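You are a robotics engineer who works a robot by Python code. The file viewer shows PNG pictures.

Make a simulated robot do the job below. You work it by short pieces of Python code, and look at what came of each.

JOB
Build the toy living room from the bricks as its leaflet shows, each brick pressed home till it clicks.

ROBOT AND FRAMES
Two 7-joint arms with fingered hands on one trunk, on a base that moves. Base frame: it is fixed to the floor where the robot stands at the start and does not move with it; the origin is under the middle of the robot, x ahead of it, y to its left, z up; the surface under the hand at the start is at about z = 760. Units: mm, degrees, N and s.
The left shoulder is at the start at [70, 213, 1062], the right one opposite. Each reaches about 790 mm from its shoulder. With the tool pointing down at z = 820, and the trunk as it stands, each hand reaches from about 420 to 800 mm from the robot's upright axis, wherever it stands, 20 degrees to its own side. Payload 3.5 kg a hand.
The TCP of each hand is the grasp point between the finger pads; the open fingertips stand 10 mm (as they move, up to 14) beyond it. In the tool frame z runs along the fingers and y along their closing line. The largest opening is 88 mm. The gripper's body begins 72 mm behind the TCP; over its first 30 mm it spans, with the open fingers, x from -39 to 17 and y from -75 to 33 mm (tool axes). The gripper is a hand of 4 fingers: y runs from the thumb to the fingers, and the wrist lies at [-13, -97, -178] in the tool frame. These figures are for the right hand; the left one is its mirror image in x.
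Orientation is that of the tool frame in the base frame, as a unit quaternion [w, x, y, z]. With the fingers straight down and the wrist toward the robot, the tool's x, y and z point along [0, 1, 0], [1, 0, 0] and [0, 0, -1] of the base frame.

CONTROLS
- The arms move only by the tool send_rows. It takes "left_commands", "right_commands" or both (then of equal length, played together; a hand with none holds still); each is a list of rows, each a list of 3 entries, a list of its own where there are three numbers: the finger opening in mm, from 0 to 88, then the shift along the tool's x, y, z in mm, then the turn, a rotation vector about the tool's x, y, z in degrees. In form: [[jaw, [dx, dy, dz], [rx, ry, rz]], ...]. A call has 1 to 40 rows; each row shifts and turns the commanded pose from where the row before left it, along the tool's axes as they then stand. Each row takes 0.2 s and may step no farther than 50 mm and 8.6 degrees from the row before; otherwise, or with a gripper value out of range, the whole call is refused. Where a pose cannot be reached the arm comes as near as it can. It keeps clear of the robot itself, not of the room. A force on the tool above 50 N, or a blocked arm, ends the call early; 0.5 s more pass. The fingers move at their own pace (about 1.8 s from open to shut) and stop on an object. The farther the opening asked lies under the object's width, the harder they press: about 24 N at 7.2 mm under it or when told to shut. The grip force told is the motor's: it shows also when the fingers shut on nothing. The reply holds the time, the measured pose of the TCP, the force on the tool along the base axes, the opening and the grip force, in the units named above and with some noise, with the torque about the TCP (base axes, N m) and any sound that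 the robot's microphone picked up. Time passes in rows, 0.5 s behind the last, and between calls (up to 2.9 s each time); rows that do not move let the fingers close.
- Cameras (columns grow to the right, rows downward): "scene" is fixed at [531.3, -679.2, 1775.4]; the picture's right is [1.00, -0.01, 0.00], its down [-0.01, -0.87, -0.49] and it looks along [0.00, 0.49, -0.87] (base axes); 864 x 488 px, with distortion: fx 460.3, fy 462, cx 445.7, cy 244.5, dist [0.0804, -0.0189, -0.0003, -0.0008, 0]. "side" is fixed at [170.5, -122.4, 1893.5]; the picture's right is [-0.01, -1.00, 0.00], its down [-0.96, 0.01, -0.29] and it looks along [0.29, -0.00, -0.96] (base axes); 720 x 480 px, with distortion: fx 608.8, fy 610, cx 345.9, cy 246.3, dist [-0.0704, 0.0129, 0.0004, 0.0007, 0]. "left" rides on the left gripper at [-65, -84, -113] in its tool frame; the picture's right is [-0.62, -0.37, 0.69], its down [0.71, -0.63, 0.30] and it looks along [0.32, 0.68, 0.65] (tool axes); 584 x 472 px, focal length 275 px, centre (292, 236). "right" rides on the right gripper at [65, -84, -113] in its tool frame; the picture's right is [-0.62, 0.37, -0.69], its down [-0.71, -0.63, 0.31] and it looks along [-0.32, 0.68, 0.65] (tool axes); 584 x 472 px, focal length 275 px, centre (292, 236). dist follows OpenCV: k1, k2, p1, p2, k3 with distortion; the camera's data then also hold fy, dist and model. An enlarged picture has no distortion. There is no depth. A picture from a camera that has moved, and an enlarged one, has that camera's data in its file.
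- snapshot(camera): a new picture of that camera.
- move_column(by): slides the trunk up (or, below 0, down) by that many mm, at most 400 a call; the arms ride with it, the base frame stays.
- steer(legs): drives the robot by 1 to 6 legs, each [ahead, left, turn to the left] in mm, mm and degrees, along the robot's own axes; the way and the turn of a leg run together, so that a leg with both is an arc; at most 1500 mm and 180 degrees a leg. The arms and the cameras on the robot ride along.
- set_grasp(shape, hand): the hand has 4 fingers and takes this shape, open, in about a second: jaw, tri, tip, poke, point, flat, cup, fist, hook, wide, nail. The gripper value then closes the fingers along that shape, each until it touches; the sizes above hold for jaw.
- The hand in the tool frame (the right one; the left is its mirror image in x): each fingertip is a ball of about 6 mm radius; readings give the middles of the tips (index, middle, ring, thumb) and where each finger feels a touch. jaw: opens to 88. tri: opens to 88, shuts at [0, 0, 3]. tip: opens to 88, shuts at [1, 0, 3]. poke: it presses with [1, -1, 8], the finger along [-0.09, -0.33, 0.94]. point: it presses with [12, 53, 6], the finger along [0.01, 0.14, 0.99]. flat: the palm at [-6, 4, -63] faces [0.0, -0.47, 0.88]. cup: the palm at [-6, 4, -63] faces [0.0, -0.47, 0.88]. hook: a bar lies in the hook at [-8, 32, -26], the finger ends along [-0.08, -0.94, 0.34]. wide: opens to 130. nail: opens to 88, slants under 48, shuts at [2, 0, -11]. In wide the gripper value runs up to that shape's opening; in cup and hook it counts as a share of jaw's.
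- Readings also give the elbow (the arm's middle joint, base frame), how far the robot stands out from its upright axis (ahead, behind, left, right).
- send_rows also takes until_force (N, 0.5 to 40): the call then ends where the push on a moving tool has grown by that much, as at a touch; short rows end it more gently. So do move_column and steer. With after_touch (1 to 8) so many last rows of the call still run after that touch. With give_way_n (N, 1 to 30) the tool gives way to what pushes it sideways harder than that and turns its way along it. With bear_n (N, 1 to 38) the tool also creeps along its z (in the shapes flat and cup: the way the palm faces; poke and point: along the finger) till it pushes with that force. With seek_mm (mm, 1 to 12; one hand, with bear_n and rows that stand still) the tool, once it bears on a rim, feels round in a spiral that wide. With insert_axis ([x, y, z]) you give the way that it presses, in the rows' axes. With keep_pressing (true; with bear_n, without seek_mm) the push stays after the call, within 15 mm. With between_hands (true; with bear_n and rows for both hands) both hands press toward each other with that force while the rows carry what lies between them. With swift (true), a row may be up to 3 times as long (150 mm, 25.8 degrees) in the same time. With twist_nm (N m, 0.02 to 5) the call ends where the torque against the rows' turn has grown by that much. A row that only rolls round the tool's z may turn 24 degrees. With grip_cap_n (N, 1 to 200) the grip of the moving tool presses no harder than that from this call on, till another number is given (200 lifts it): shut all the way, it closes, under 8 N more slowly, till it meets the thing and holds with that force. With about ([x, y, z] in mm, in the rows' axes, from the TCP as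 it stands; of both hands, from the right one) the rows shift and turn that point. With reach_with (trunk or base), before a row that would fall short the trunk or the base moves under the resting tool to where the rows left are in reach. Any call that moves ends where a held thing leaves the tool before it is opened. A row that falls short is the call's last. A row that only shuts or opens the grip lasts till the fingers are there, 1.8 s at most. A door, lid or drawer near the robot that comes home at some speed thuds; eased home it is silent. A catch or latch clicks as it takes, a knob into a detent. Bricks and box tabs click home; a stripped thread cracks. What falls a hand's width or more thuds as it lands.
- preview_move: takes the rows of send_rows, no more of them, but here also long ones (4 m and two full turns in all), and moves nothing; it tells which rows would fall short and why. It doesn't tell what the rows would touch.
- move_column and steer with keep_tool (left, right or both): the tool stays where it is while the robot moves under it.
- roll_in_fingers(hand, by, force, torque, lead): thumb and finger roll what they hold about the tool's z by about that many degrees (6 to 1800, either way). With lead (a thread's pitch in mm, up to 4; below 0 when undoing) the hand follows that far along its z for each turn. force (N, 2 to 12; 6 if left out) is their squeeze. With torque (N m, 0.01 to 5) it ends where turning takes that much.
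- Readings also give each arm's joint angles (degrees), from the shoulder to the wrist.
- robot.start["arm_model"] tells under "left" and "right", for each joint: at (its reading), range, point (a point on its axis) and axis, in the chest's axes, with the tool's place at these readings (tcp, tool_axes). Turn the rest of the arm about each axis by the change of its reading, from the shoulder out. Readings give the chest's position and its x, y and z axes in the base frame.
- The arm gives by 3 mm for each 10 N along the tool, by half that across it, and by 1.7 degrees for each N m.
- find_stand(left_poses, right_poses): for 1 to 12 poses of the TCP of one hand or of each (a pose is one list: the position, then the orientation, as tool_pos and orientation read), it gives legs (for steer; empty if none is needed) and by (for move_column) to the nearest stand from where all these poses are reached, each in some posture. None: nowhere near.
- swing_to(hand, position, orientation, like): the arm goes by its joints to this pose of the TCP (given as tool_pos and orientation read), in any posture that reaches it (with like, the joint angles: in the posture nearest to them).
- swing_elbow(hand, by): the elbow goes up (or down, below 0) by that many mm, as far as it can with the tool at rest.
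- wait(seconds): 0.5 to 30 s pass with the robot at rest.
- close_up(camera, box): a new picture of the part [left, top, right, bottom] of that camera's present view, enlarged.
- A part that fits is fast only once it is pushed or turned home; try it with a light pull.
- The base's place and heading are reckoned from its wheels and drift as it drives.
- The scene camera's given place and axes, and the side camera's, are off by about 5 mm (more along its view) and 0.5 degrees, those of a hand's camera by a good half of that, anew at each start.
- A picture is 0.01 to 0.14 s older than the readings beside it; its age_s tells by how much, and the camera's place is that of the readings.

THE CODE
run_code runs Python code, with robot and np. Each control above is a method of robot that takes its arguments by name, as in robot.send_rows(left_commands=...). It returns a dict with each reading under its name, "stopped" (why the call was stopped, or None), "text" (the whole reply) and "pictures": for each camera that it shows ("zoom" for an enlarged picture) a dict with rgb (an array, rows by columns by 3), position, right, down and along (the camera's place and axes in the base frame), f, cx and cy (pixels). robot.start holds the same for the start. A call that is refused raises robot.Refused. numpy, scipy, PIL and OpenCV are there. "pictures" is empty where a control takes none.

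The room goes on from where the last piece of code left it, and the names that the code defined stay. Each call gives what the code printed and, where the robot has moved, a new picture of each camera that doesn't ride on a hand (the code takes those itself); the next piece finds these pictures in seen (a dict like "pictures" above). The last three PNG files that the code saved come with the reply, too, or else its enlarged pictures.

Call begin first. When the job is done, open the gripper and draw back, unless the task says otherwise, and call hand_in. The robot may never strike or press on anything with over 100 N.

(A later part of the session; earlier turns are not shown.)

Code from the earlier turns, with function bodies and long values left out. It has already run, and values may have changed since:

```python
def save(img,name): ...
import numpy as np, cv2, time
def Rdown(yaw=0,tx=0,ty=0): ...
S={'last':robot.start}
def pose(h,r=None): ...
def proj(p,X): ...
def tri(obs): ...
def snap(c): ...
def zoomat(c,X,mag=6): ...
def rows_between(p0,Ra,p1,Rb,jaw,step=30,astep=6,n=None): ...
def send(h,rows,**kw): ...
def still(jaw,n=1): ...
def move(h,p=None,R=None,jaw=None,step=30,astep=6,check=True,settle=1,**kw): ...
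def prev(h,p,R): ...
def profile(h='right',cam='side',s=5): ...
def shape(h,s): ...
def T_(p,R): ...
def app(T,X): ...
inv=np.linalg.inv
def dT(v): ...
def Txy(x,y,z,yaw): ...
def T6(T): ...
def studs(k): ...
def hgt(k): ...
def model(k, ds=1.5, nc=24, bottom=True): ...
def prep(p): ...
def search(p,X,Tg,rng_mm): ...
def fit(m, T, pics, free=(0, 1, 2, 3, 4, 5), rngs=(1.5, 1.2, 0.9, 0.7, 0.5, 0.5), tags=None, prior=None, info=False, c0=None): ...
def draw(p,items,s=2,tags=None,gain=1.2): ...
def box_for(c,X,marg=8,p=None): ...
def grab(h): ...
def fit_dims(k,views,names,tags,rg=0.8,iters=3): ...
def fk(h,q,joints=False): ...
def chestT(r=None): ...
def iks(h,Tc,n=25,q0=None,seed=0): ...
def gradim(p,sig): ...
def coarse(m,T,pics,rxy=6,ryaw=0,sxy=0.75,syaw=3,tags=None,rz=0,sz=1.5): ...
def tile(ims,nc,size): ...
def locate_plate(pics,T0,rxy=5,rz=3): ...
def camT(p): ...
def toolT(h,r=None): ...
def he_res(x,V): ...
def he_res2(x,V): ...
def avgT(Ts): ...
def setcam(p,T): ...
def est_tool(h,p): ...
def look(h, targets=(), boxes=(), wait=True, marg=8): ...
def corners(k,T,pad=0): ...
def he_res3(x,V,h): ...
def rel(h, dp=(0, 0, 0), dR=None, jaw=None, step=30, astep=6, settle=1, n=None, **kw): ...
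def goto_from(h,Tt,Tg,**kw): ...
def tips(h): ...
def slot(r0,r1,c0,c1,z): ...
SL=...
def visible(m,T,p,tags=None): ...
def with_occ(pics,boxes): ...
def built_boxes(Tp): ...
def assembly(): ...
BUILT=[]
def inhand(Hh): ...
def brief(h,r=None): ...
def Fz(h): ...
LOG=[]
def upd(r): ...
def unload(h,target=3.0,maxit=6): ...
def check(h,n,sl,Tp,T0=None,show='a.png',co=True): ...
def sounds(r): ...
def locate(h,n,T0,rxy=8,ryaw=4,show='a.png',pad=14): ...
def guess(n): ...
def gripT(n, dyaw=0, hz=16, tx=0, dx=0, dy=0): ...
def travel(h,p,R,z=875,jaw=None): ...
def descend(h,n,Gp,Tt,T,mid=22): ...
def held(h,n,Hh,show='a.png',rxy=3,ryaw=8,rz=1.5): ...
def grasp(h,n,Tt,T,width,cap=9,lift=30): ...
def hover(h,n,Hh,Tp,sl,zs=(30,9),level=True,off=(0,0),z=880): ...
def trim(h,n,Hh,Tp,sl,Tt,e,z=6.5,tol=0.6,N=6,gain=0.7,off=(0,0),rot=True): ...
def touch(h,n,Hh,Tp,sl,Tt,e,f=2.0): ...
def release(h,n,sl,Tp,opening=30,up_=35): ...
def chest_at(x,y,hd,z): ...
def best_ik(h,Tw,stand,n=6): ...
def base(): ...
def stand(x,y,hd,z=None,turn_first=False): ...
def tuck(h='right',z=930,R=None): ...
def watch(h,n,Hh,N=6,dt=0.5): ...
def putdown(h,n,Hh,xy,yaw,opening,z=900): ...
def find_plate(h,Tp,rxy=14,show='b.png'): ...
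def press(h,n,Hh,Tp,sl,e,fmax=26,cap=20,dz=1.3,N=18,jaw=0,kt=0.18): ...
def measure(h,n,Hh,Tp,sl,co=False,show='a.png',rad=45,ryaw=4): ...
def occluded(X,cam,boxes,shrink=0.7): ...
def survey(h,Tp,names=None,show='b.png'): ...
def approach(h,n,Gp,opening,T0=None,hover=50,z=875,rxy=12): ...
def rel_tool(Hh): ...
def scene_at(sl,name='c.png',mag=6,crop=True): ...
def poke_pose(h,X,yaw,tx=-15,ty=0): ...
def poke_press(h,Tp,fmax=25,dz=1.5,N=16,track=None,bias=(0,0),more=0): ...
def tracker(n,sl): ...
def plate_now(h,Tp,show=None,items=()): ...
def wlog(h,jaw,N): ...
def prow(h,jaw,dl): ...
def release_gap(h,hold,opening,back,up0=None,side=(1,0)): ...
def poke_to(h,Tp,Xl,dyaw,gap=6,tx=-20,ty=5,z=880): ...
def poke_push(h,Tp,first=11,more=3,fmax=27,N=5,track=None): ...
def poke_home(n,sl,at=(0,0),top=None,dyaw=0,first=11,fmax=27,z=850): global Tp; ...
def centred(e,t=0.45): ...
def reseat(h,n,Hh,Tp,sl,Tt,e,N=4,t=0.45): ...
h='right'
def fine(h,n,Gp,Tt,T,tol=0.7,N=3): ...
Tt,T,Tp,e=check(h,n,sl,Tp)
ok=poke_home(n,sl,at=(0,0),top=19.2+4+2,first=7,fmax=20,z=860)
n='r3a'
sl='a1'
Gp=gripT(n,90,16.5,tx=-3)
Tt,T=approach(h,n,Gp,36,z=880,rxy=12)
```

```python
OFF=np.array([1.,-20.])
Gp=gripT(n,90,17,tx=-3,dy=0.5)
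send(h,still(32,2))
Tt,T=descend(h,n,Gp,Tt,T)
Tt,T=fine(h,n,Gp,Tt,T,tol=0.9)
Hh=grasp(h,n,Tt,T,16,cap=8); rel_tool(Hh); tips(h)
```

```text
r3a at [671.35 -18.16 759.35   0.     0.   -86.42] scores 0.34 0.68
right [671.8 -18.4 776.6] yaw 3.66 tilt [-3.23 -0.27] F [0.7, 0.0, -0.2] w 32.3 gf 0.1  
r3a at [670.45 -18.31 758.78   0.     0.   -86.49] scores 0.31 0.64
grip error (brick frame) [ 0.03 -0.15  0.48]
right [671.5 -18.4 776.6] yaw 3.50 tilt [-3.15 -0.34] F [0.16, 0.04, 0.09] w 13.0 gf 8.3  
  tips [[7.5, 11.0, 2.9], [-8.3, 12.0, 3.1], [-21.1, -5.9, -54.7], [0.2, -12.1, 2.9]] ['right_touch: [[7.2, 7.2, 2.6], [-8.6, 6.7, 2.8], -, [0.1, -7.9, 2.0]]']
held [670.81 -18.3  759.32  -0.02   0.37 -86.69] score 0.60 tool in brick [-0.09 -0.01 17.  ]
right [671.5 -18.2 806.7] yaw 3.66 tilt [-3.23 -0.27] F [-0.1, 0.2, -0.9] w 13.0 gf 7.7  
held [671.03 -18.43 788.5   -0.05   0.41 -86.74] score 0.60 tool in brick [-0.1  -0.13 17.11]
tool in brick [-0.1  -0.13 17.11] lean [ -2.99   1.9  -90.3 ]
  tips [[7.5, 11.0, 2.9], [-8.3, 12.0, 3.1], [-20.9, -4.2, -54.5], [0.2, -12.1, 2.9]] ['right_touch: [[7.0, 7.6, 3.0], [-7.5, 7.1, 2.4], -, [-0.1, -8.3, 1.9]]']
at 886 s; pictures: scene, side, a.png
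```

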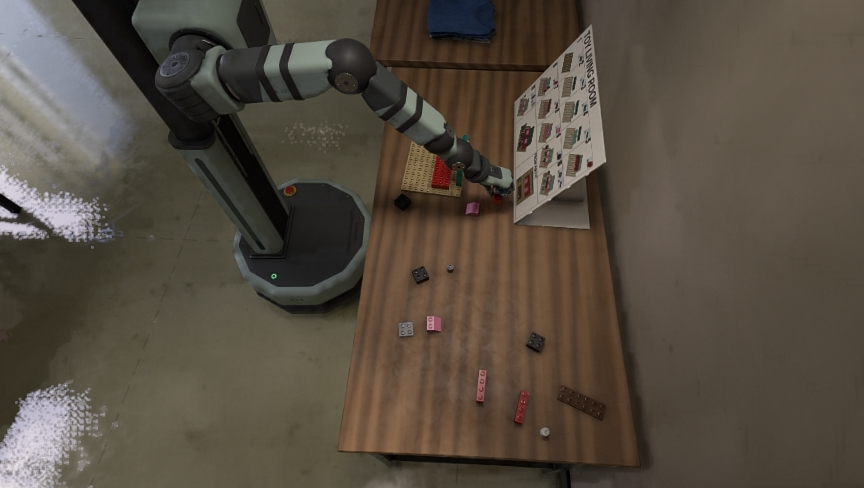

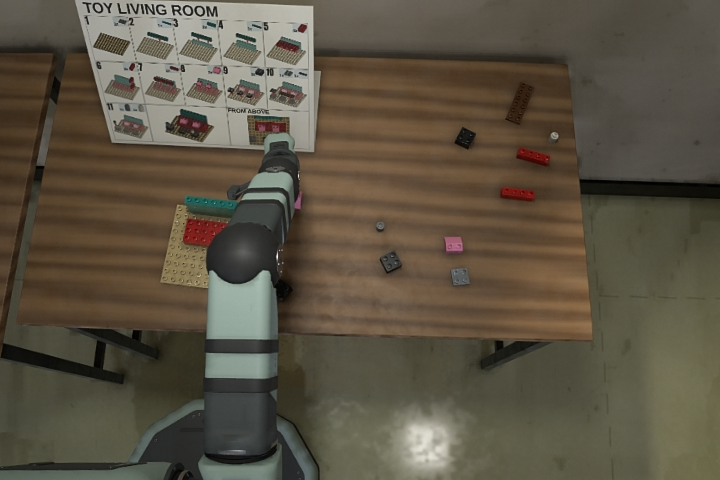

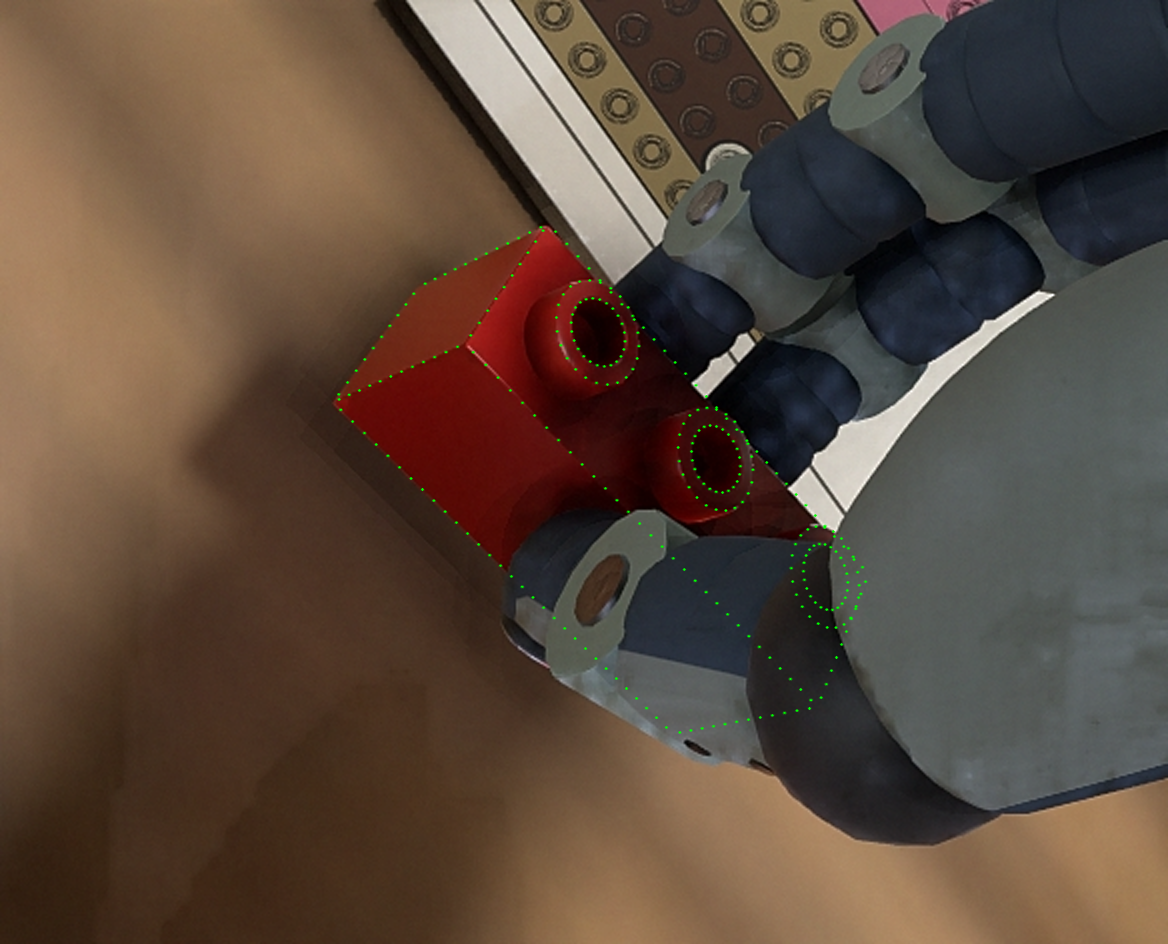

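```python
move(h,[660,-18,880]); move(h,[545,-10,885],Rdown(20,-3))
tg=Tp@SL[sl]@inv(Hh); print(T6(tg)); print(best_ik(h,tg,(*base(),1140)))
Tt,Hh,Tp,e=hover(h,n,Hh,Tp,sl,zs=(30,10),off=(0,0),z=885)
tips(h); print(S['last']['right_joint angles'])
```

```text
[527.76  31.25 802.32 176.86   0.7  170.94]
(np.float64(59.18570249961442), array([  98.01,   37.66,   46.22,   80.01,   14.64,  -33.23, -112.81]), array([ 313.99, -375.91,   15.64]))
brick in slot [ 1.47 -0.58 28.62  0.94 -1.06  0.59] scores 0.62 0.59 plate [515.38 105.79 758.98  -9.45]
right [527.7  31.1 813.5] yaw 80.69 tilt [-2.5   0.32] F [-0.2, 0.9, 0.1] w 13.0 gf 8.1  
brick in slot [-0.36  0.18 11.45  0.11  0.23  0.66] scores 0.62 0.58 plate [516.27 105.51 759.08  -9.4 ]
  tips [[7.5, 11.0, 2.9], [-7.3, 10.6, 2.8], [-20.9, -4.2, -54.5], [0.2, -12.1, 2.9]] ['right_touch: [[6.4, 7.6, 2.7], [-7.9, 6.5, 2.2], -, [-0.2, -8.0, 2.2]]']
[108.6, 8.9, -12.0, 77.2, -53.7, -22.6, -68.0]
at 895 s; pictures: scene, side, a.png
```

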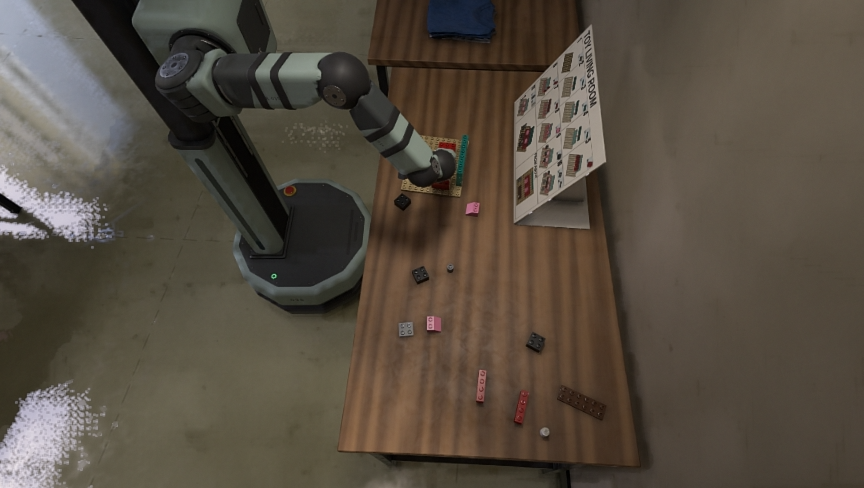

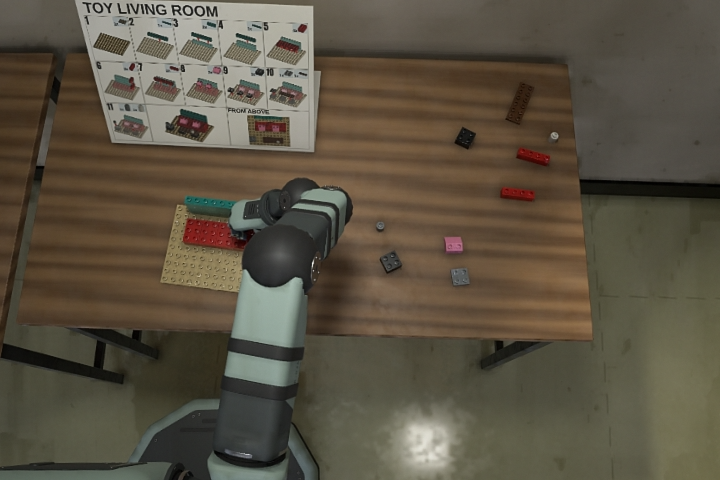

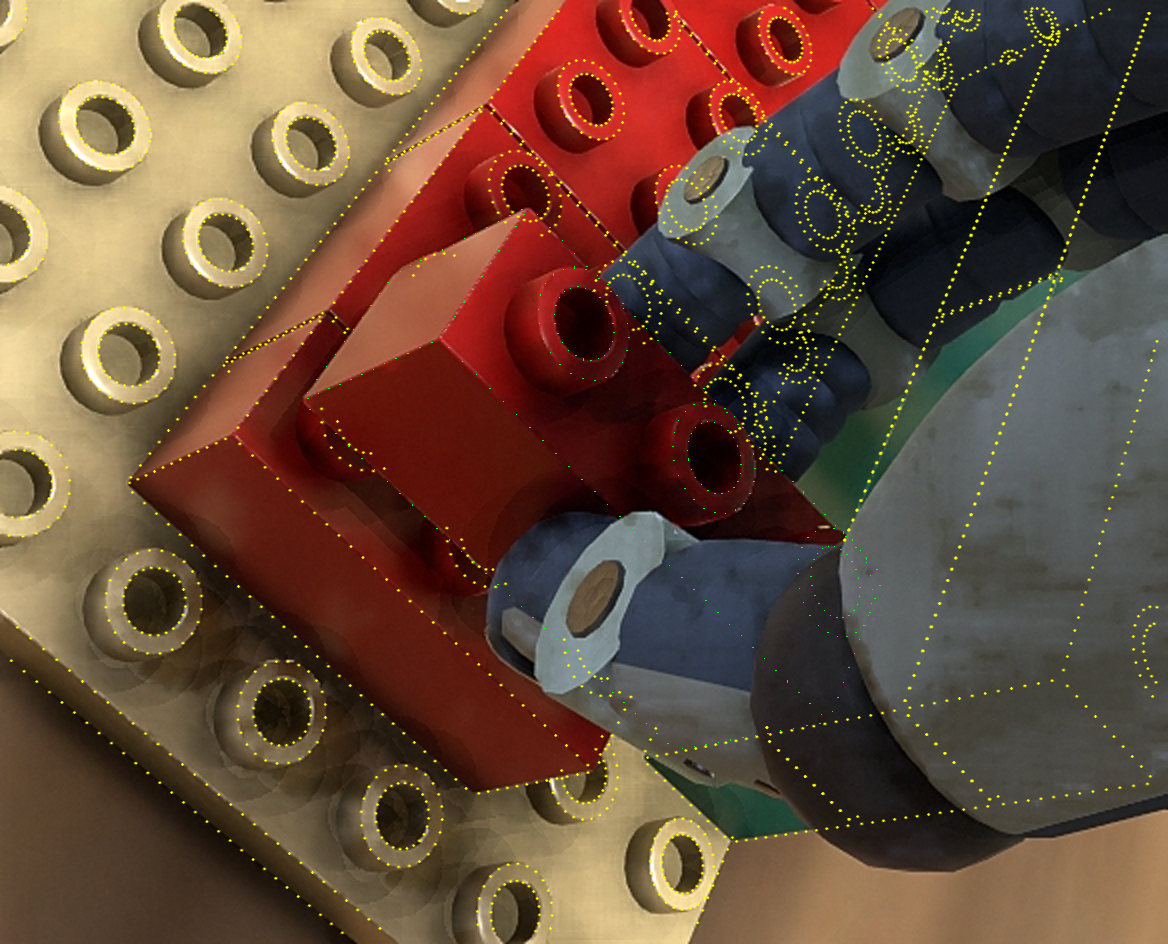

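```python
Tt,Hh,Tp,e=trim(h,n,Hh,Tp,sl,Tt,e,z=6.5,tol=0.55,gain=0.7)
Tt,Hh,Tp,e=touch(h,n,Hh,Tp,sl,Tt,e)
Tt,Hh,Tp,e=reseat(h,n,Hh,Tp,sl,Tt,e); tips(h); print(centred(e))
if centred(e):
    Tt,Hh,Tp,e,ok=press(h,n,Hh,Tp,sl,e,fmax=12,cap=13,dz=1.3,N=10,kt=0.2); print(ok); tips(h)
```

```text
brick in slot [-0.16 -0.08  7.75  0.12  0.19  0.66] scores 0.62 0.58 plate [516.49 106.46 759.04  -9.48]
brick in slot [-0.5   0.44  6.26  0.6   0.28 -0.64] scores 0.62 0.58 plate [516.42 105.73 758.92  -9.42]
right [527.6  31.3 807.3] yaw 80.69 tilt [-2.5   0.32] F [0.5, 0.2, 0.1] w 11.8 gf 8.0 STOP: stopped in row 8 (right hand): the force on the tool changed by as much as was asked; the  
brick in slot [-0.77 -0.2   4.05 -0.01 -0.03  1.69] scores 0.63 0.58 plate [516.21 105.32 759.3   -9.44]
right [527.7  32.2 806.6] yaw 79.31 tilt [-2.39  0.34] F [0.2, 0.7, -0.6] w 10.9 gf 7.7 STOP: stopped in row 7 (right hand): the force on the tool changed by as much as was asked; the  
brick in slot [ 0.05  0.06  3.2  -0.75  0.41 -1.31] scores 0.62 0.60 plate [515.69 106.06 759.51  -9.48]
right [527.5  31.9 806.3] yaw 80.24 tilt [-2.38  0.43] F [0.8, 0.6, 0.0] w 10.6 gf 8.4 STOP: stopped in row 7 (right hand): the force on the tool changed by as much as was asked; the  
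brick in slot [ 0.07  0.03  3.12 -0.9   0.05 -0.32] scores 0.63 0.57 plate [515.24 106.18 759.51  -9.62]
  tips [[6.7, 11.1, 4.4], [-7.8, 12.2, 2.3], [-20.9, -4.2, -54.5], [0.2, -12.4, 1.9]] ['right_touch: [[7.6, 8.2, 3.3], [-7.7, 7.9, 2.7], -, [-0.3, -7.3, 3.2]]']
True
right [527.5  32.4 806. ] yaw 80.24 tilt [-2.38  0.43] F [-0.05, -0.52, 0.97] w 11.1 gf 9.7  
brick in slot [ 0.08  0.07  3.16 -0.22  0.06 -0.21] scores 0.62 0.58 plate [515.23 106.03 759.54  -9.61]
right [526.5  32.2 805. ] yaw 80.24 tilt [-2.38  0.43] F [-0.33, -0.58, 3.09] w 11.1 gf 10.1  
brick in slot [ 0.11  0.14  3.04 -0.24  0.08 -0.11] scores 0.60 0.58 plate [515.04 106.08 759.27  -9.65]
right [526.6  32.2 804.6] yaw 80.35 tilt [-2.38  0.43] F [-0.66, -0.64, 4.22] w 11.2 gf 9.6  
brick in slot [ 0.09  0.08  2.95 -0.2   0.23 -0.11] scores 0.61 0.58 plate [514.99 106.01 759.29  -9.59]
right [528.1  31.8 805.2] yaw 80.24 tilt [-2.38  0.43] F [-0.67, -1.05, 5.88] w 11.0 gf 11.1  
brick in slot [ 0.04  0.02  2.31 -1.28  1.18  0.48] scores 0.62 0.57 plate [515.9  106.35 759.61  -9.61]
right [527.8  31.9 804.7] yaw 80.35 tilt [-2.39  0.32] F [-0.49, -0.93, 6.02] w 12.1 gf 12.2  
brick in slot [ 0.09  0.14  1.99 -1.29  1.02  0.64] scores 0.62 0.58 plate [515.96 106.35 759.64  -9.58]
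right [525.8  31.8 803.2] yaw 80.35 tilt [-2.39  0.32] F [-0.87, 0.77, 5.47] w 12.2 gf 12.3  
brick in slot [ 0.12  0.11  0.36 -0.58  0.28  0.13] scores 0.62 0.57 plate [515.   107.36 760.09  -9.59]
  ** t=916.4 ['heard: click']
right [527.5  31.8 800.7] yaw 80.35 tilt [-2.51  0.21] F [-1.33, 0.32, 7.46] w 12.5 gf 12.8  ['heard: click']
brick in slot [ 0.16  0.14 -0.21 -0.19 -0.09  0.02] scores 0.56 0.59 plate [515.42 106.58 758.81  -9.61]
True
  tips [[7.5, 11.3, 2.3], [-8.0, 10.8, 3.2], [-20.9, -4.2, -54.5], [0.5, -12.2, 2.0]] ['right_touch: [[6.9, 7.1, 2.8], [-8.3, 7.3, 2.0], -, [0.9, -8.2, 2.3]]']
at 917 s; pictures: scene, side, a.png
```

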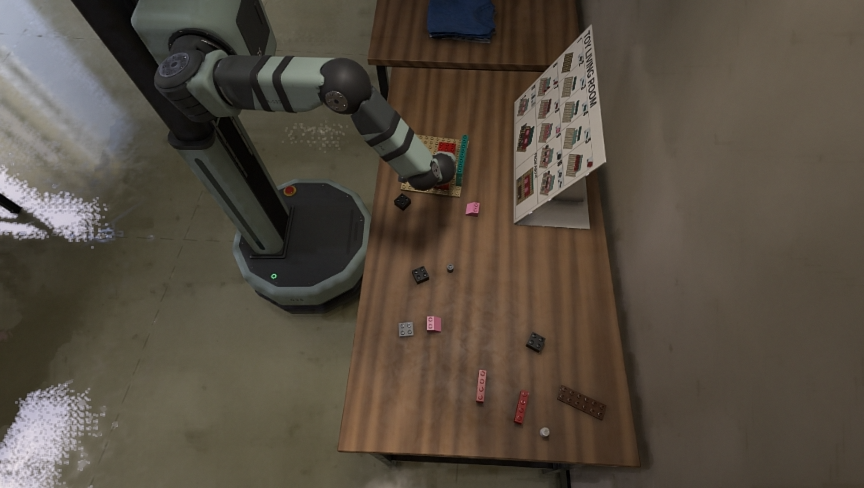

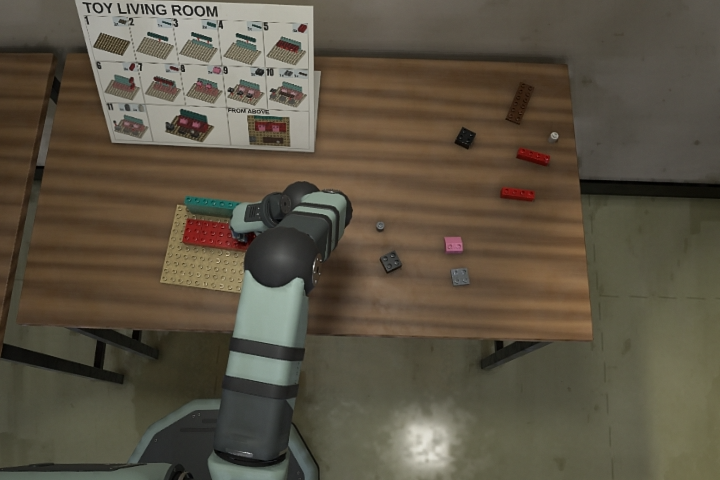

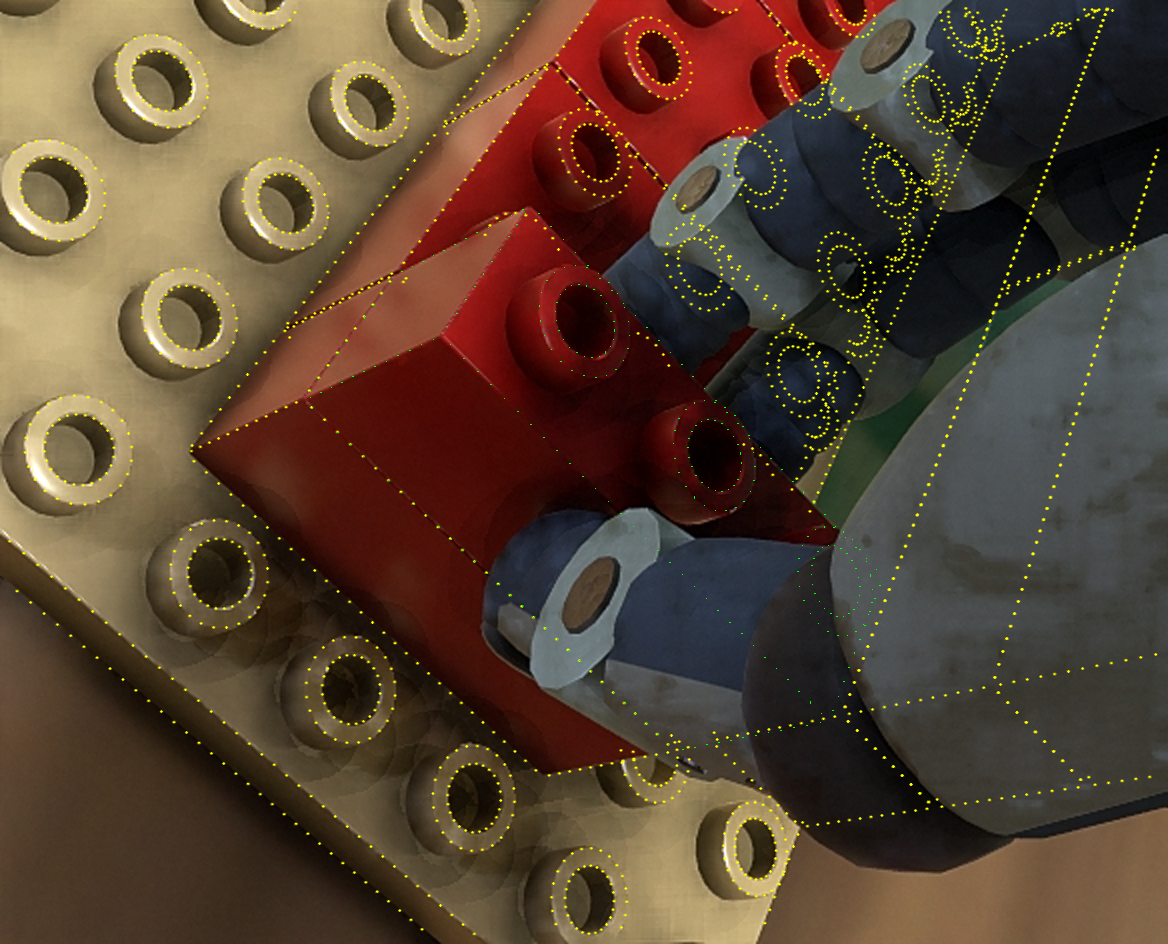

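```python
Tt,T,Tp,e=release(h,n,sl,Tp,opening=25); BUILT.append((n,sl)); print(BUILT, LOG[-3:])
```

```text
right [527.5  31.8 800.9] yaw 80.24 tilt [-2.39  0.32] F [0.59, 0.61, 3.3] w 12.9 gf 12.8  
right [526.1  32.4 799.8] yaw 80.12 tilt [-2.37  0.55] F [0.26, 0.29, 1.27] w 26.8 gf 0.0  
brick in slot [ 0.19  0.29 -0.29  0.3  -0.11  0.02] scores 0.60 0.62 plate [515.97 105.97 759.22  -9.66]
[('t8b', 'w1'), ('t4a', 'w2l'), ('t4b', 'w2r'), ('t8a', 'w3'), ('r6a', 's3'), ('r6b', 's2'), ('r6c', 's1'), ('r6d', 's0'), ('r3b', 'a0'), ('r3a', 'a1')] [(768.5, ['heard: click']), (867.7, ['heard: click']), (916.4, ['heard: click'])]
at 922 s; pictures: scene, side, a.png
```

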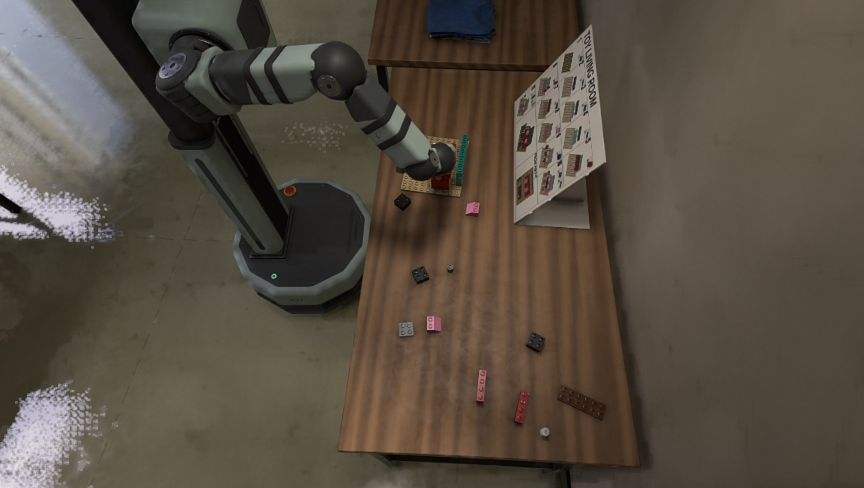

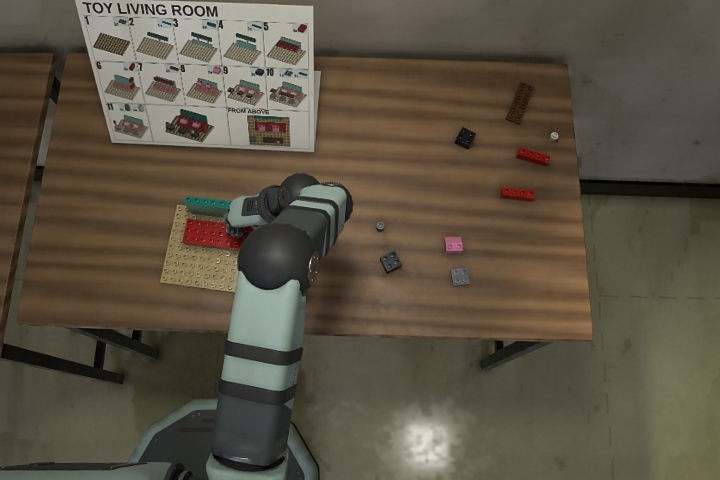

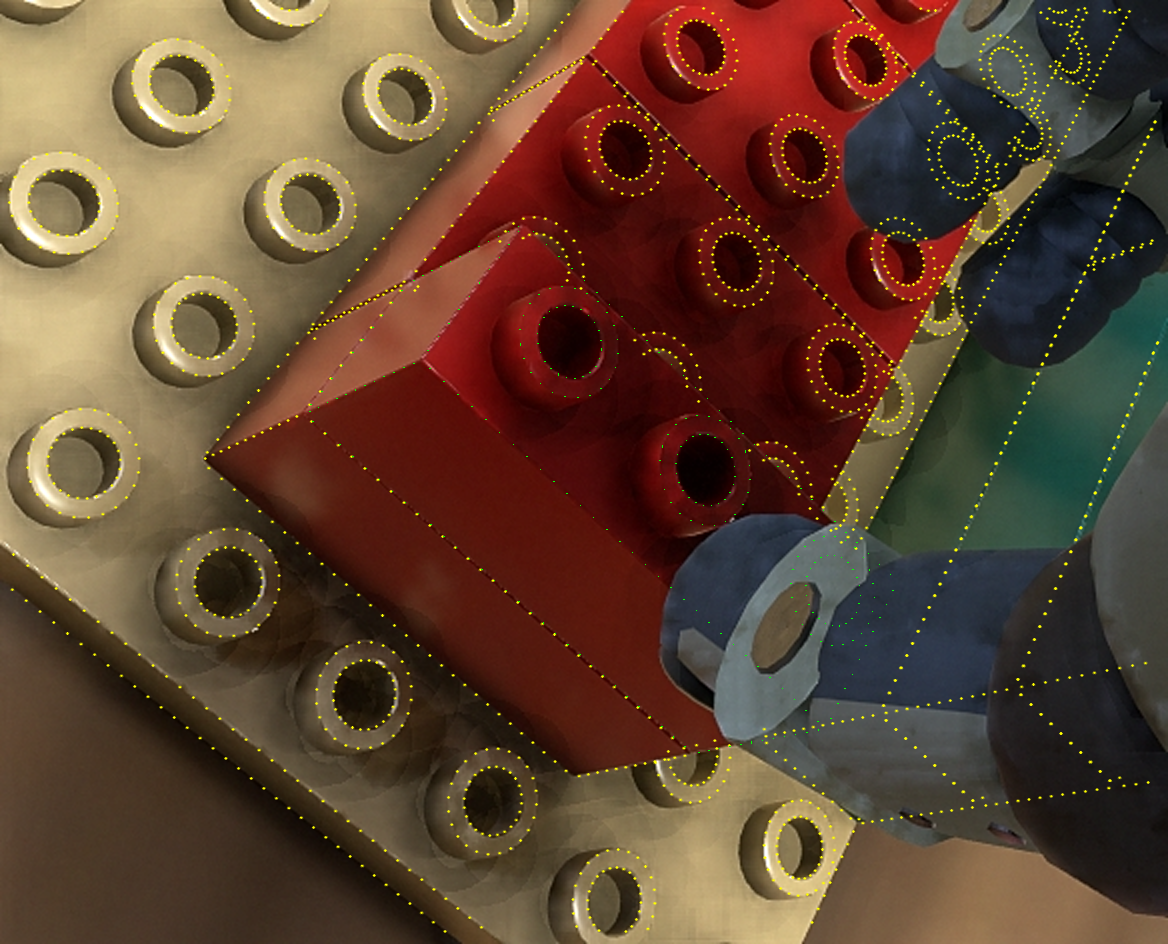

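```python
p0,_=pose(h); move(h,[p0[0],p0[1],890]); move(h,[531,-90,900],Rdown(0,0))
for ty in(40,-40): print(ty,Rdown(0,0,ty)[:,0])
ty=[t for t in(48,-48) if Rdown(0,0,t)[2,0]<0][0]
shape(h,'tip'); send(h,still(12,10))
try:
    move(h,[531,-120,920],Rdown(0,0,ty)); brief(h)
except RuntimeError as ex: print(ex)
upd(robot.wait(seconds=0.5)); tips(h)
ims=[profile(h,'scene',6)]
save(ims[0],'a.png')
```

```text
40 [0.   0.77 0.64]
-40 [ 0.    0.77 -0.64]
right [ 532.1 -119.5  921.3] yaw 0.14 tilt [ -0.11 -48.24] F [-1.1, 0.2, -0.1] w 12.9 gf 0.0  
  tips [[-0.1, 11.3, 3.1], [-7.4, -3.1, -39.1], [-20.5, -7.2, -46.0], [-0.3, -13.6, 2.6]] []
at 934 s; pictures: scene, side, a.png
```

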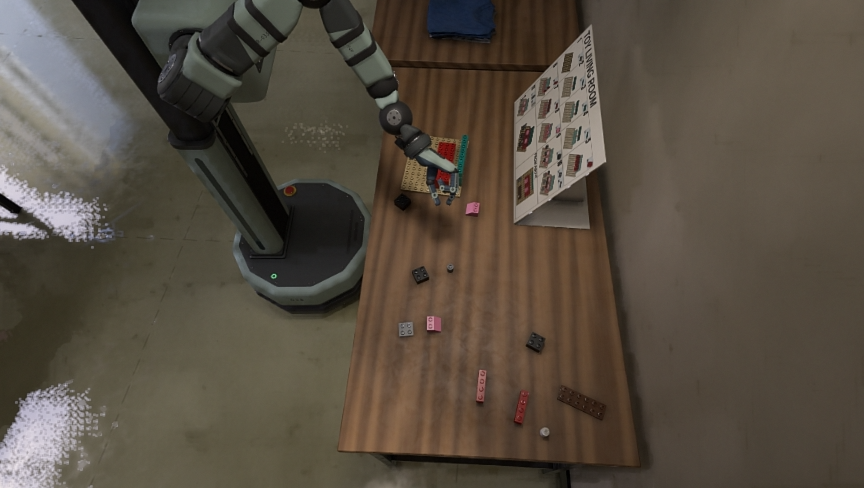

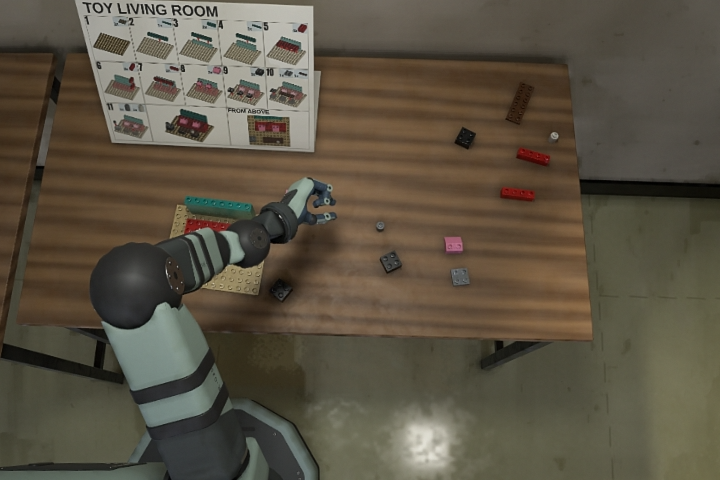

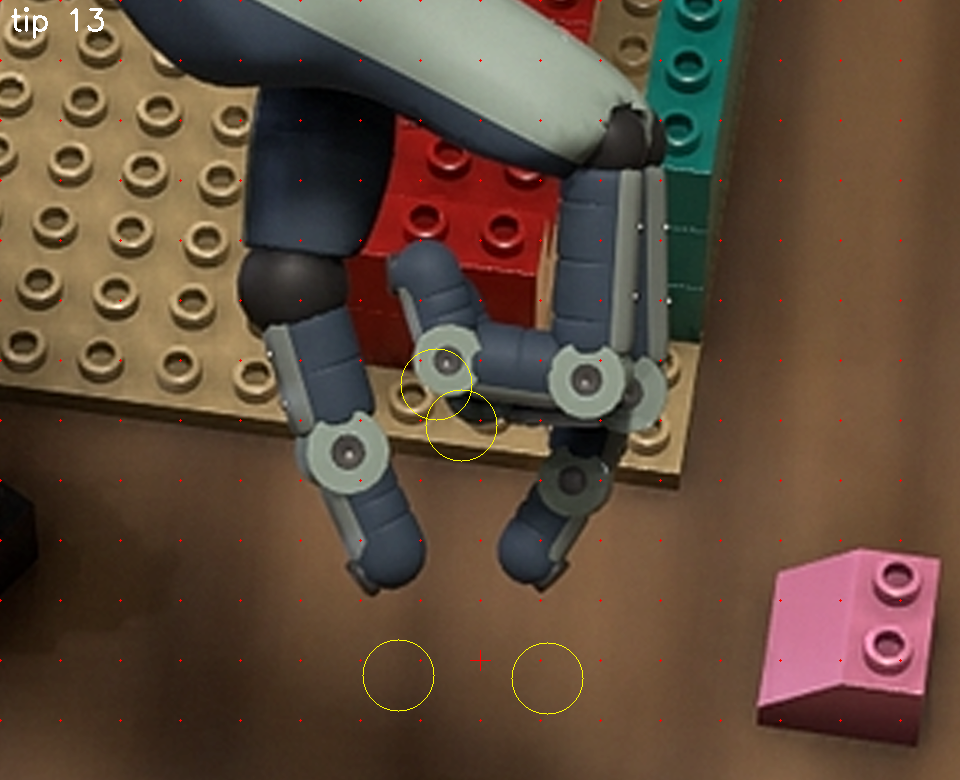

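```python
def profile2(h,cam,s=8,off=(0,-20,0)):
    p,R=pose(h); p=p-np.array(off)*np.array([1,1,1]); z=zoomat(cam,p-R[:,2]*25,6)
    ys=np.arange(-50,50,1/s); zs=np.arange(-70,20,1/s)
    Y,Z=np.meshgrid(ys,zs); X=p+Y[...,None]*R[:,1]+Z[...,None]*R[:,2]
    uv=proj(z,X).astype(np.float32)
    im=cv2.remap(z['rgb'],uv[...,0],uv[...,1],cv2.INTER_CUBIC)
    im=np.clip(im.astype(float)*1.5,0,255).astype(np.uint8)
    for t in S['last'][h+'_fingertips']:
        cv2.circle(im,(int((t[1]+50)*s),int((t[2]+70)*s)),int(5.5*s),(255,255,0),1)
    for y in range(-50,50,10):
        for zz in range(-70,20,10): cv2.circle(im,((y+50)*s,(zz+70)*s),2,(255,0,0),-1)
    cv2.putText(im,S['last'][h+'_shape']+' %.0f'%S['last'][h+'_grip_width'],(10,30),0,1,(255,255,255),2)
    return im
move(h,[545,-200,900],Rdown(0,0,-55)); upd(robot.wait(seconds=0.5)); tips(h)
save(profile2(h,'scene',off=(2,-24,0)),'a.png')
shape(h,'tri'); send(h,still(12,10)); tips(h)
save(profile2(h,'scene',off=(2,-24,0)),'b.png')
```

```text
tips [[-0.1, 11.3, 3.1], [-7.4, -3.1, -39.1], [-20.5, -7.2, -46.0], [-0.3, -13.6, 2.6]] []
  tips [[7.2, 11.8, 2.7], [-6.9, 11.2, 3.0], [-20.5, -7.2, -46.0], [0.1, -12.9, 2.7]] []
at 940 s; pictures: scene, side, a.png, b.png
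```

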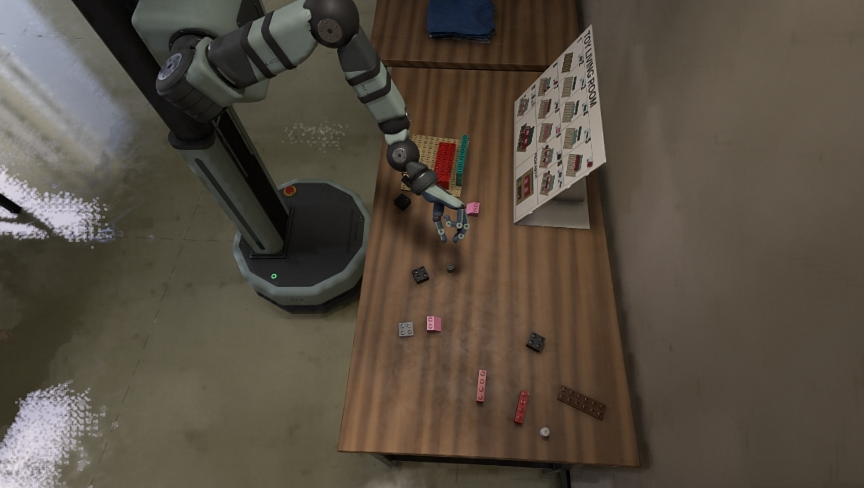

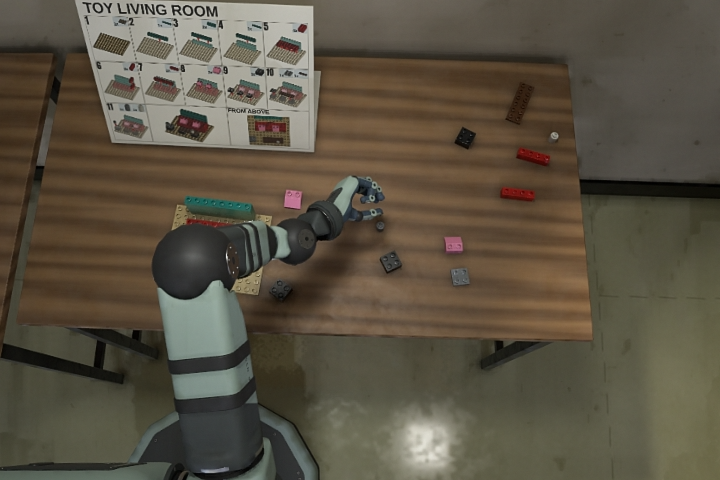

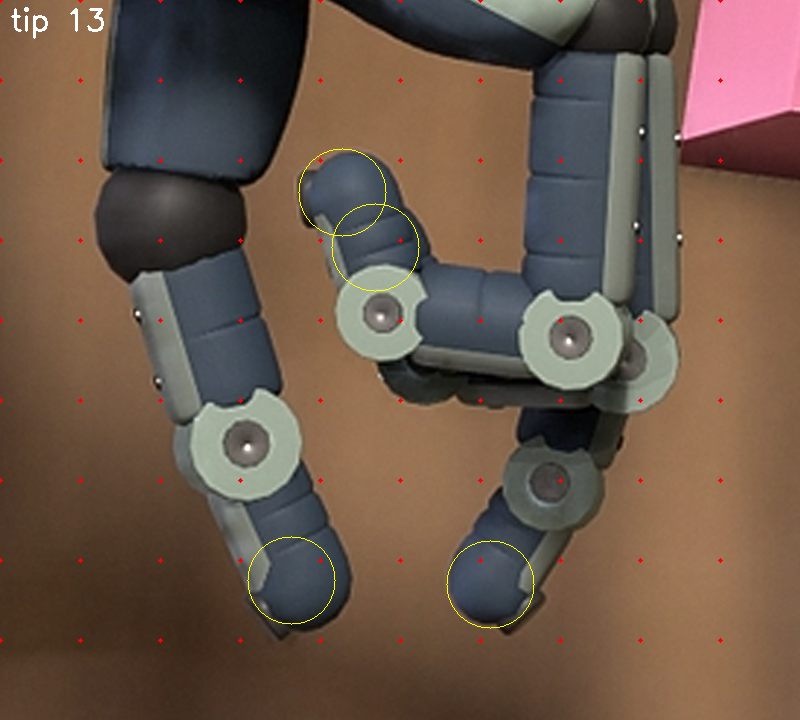

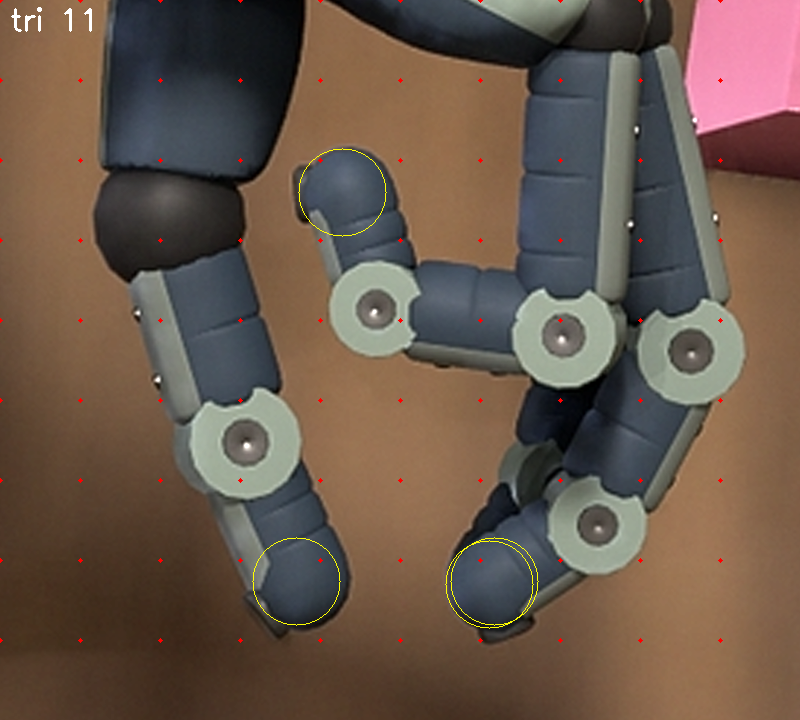

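```python
move(h,[520,-60,930],Rdown(0,0,0)); shape(h,'tip'); send(h,still(34,6))
for nn in('r4a','r4b'):
    Gp=gripT(nn,0,16,tx=-17,dy=-0.8); tg=guess(nn)@Gp
    for st in [(0,-200,0,1140),(20,-260,0,1140),(20,-330,0,1140),(20,-300,0,1080)]:
        o=best_ik(h,tg,st); print(nn,st,None if o is None else (round(o[0]),o[1]))
print(S['last']['stands out'])
```

```text
r4a (0, -200, 0, 1140) (57, array([ 81.23,  48.45,  62.18,  87.  ,   9.97,  38.91, -61.56]))
r4a (20, -260, 0, 1140) (50, array([ 78.74,  44.69,  66.51,  93.68,  14.87,  49.45, -58.18]))
r4a (20, -330, 0, 1140) (52, array([ 83.81,  31.05,  61.06,  91.62,  27.25,  53.93, -38.97]))
r4a (20, -300, 0, 1080) (44, array([ 93.23,  37.71,  61.42,  99.59,  36.02,  50.38, -34.57]))
r4b (0, -200, 0, 1140) (54, array([ 84.  ,  31.12,  52.51,  56.42,  17.42,  25.49, -42.45]))
r4b (20, -260, 0, 1140) (55, array([ 80.73,  32.17,  64.74,  66.76,  23.23,  38.3 , -46.38]))
r4b (20, -330, 0, 1140) (50, array([ 71.47,  26.98,  83.28,  65.8 ,  26.09,  48.76, -57.04]))
r4b (20, -300, 0, 1080) (50, array([ 71.72,  34.81,  96.11,  74.25,  34.26,  51.39, -62.32]))
[559.0, 265.0, 563.0, 363.0]
at 946 s; pictures: scene, side
```

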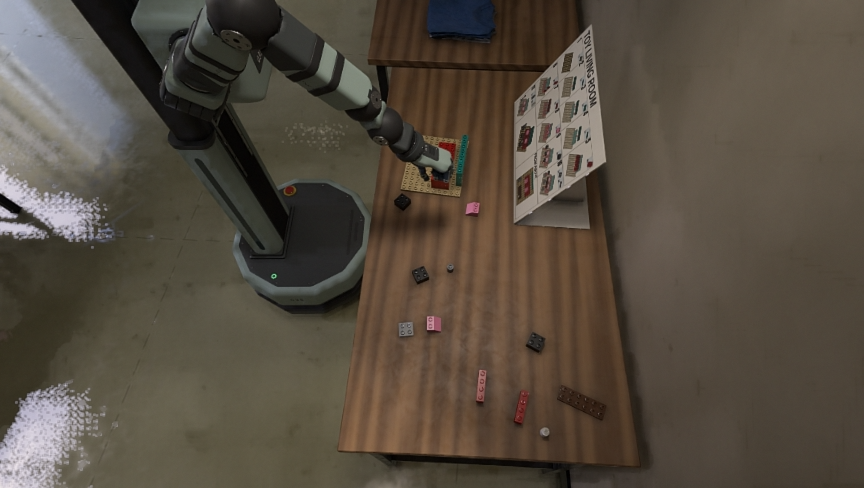

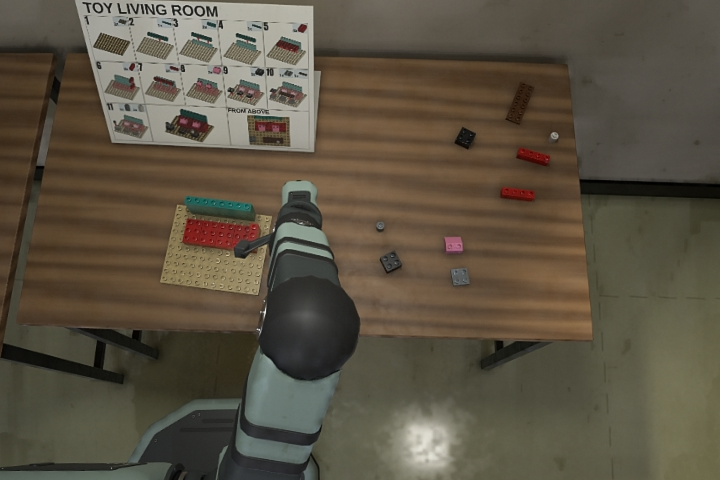

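```python
stand(0,-200,0,1140)
n='r4a'; sl='br'
Gp=gripT(n,0,16,tx=-17,dy=-0.8)
OFF=np.array([-2.,-12.])
Tt,T=approach(h,n,Gp,34,z=880,rxy=16); brief(h)
```

```text
base [   6.2 -199.6    0.3] None
r4a at [ 606.08 -488.5   759.47    0.      0.     -9.36] scores 0.56 0.81
offset from survey [ -9.26 -18.38] joints [115.5, 17.6, 3.4, 98.0, 1.0, 37.2, -12.1]
right [ 613.3 -485.1  825.5] yaw -7.35 tilt [-17.28  -0.19] F [0.35, 0.21, -0.12] w 33.9 gf 0.1
at 952 s; pictures: scene, side, a.png
```

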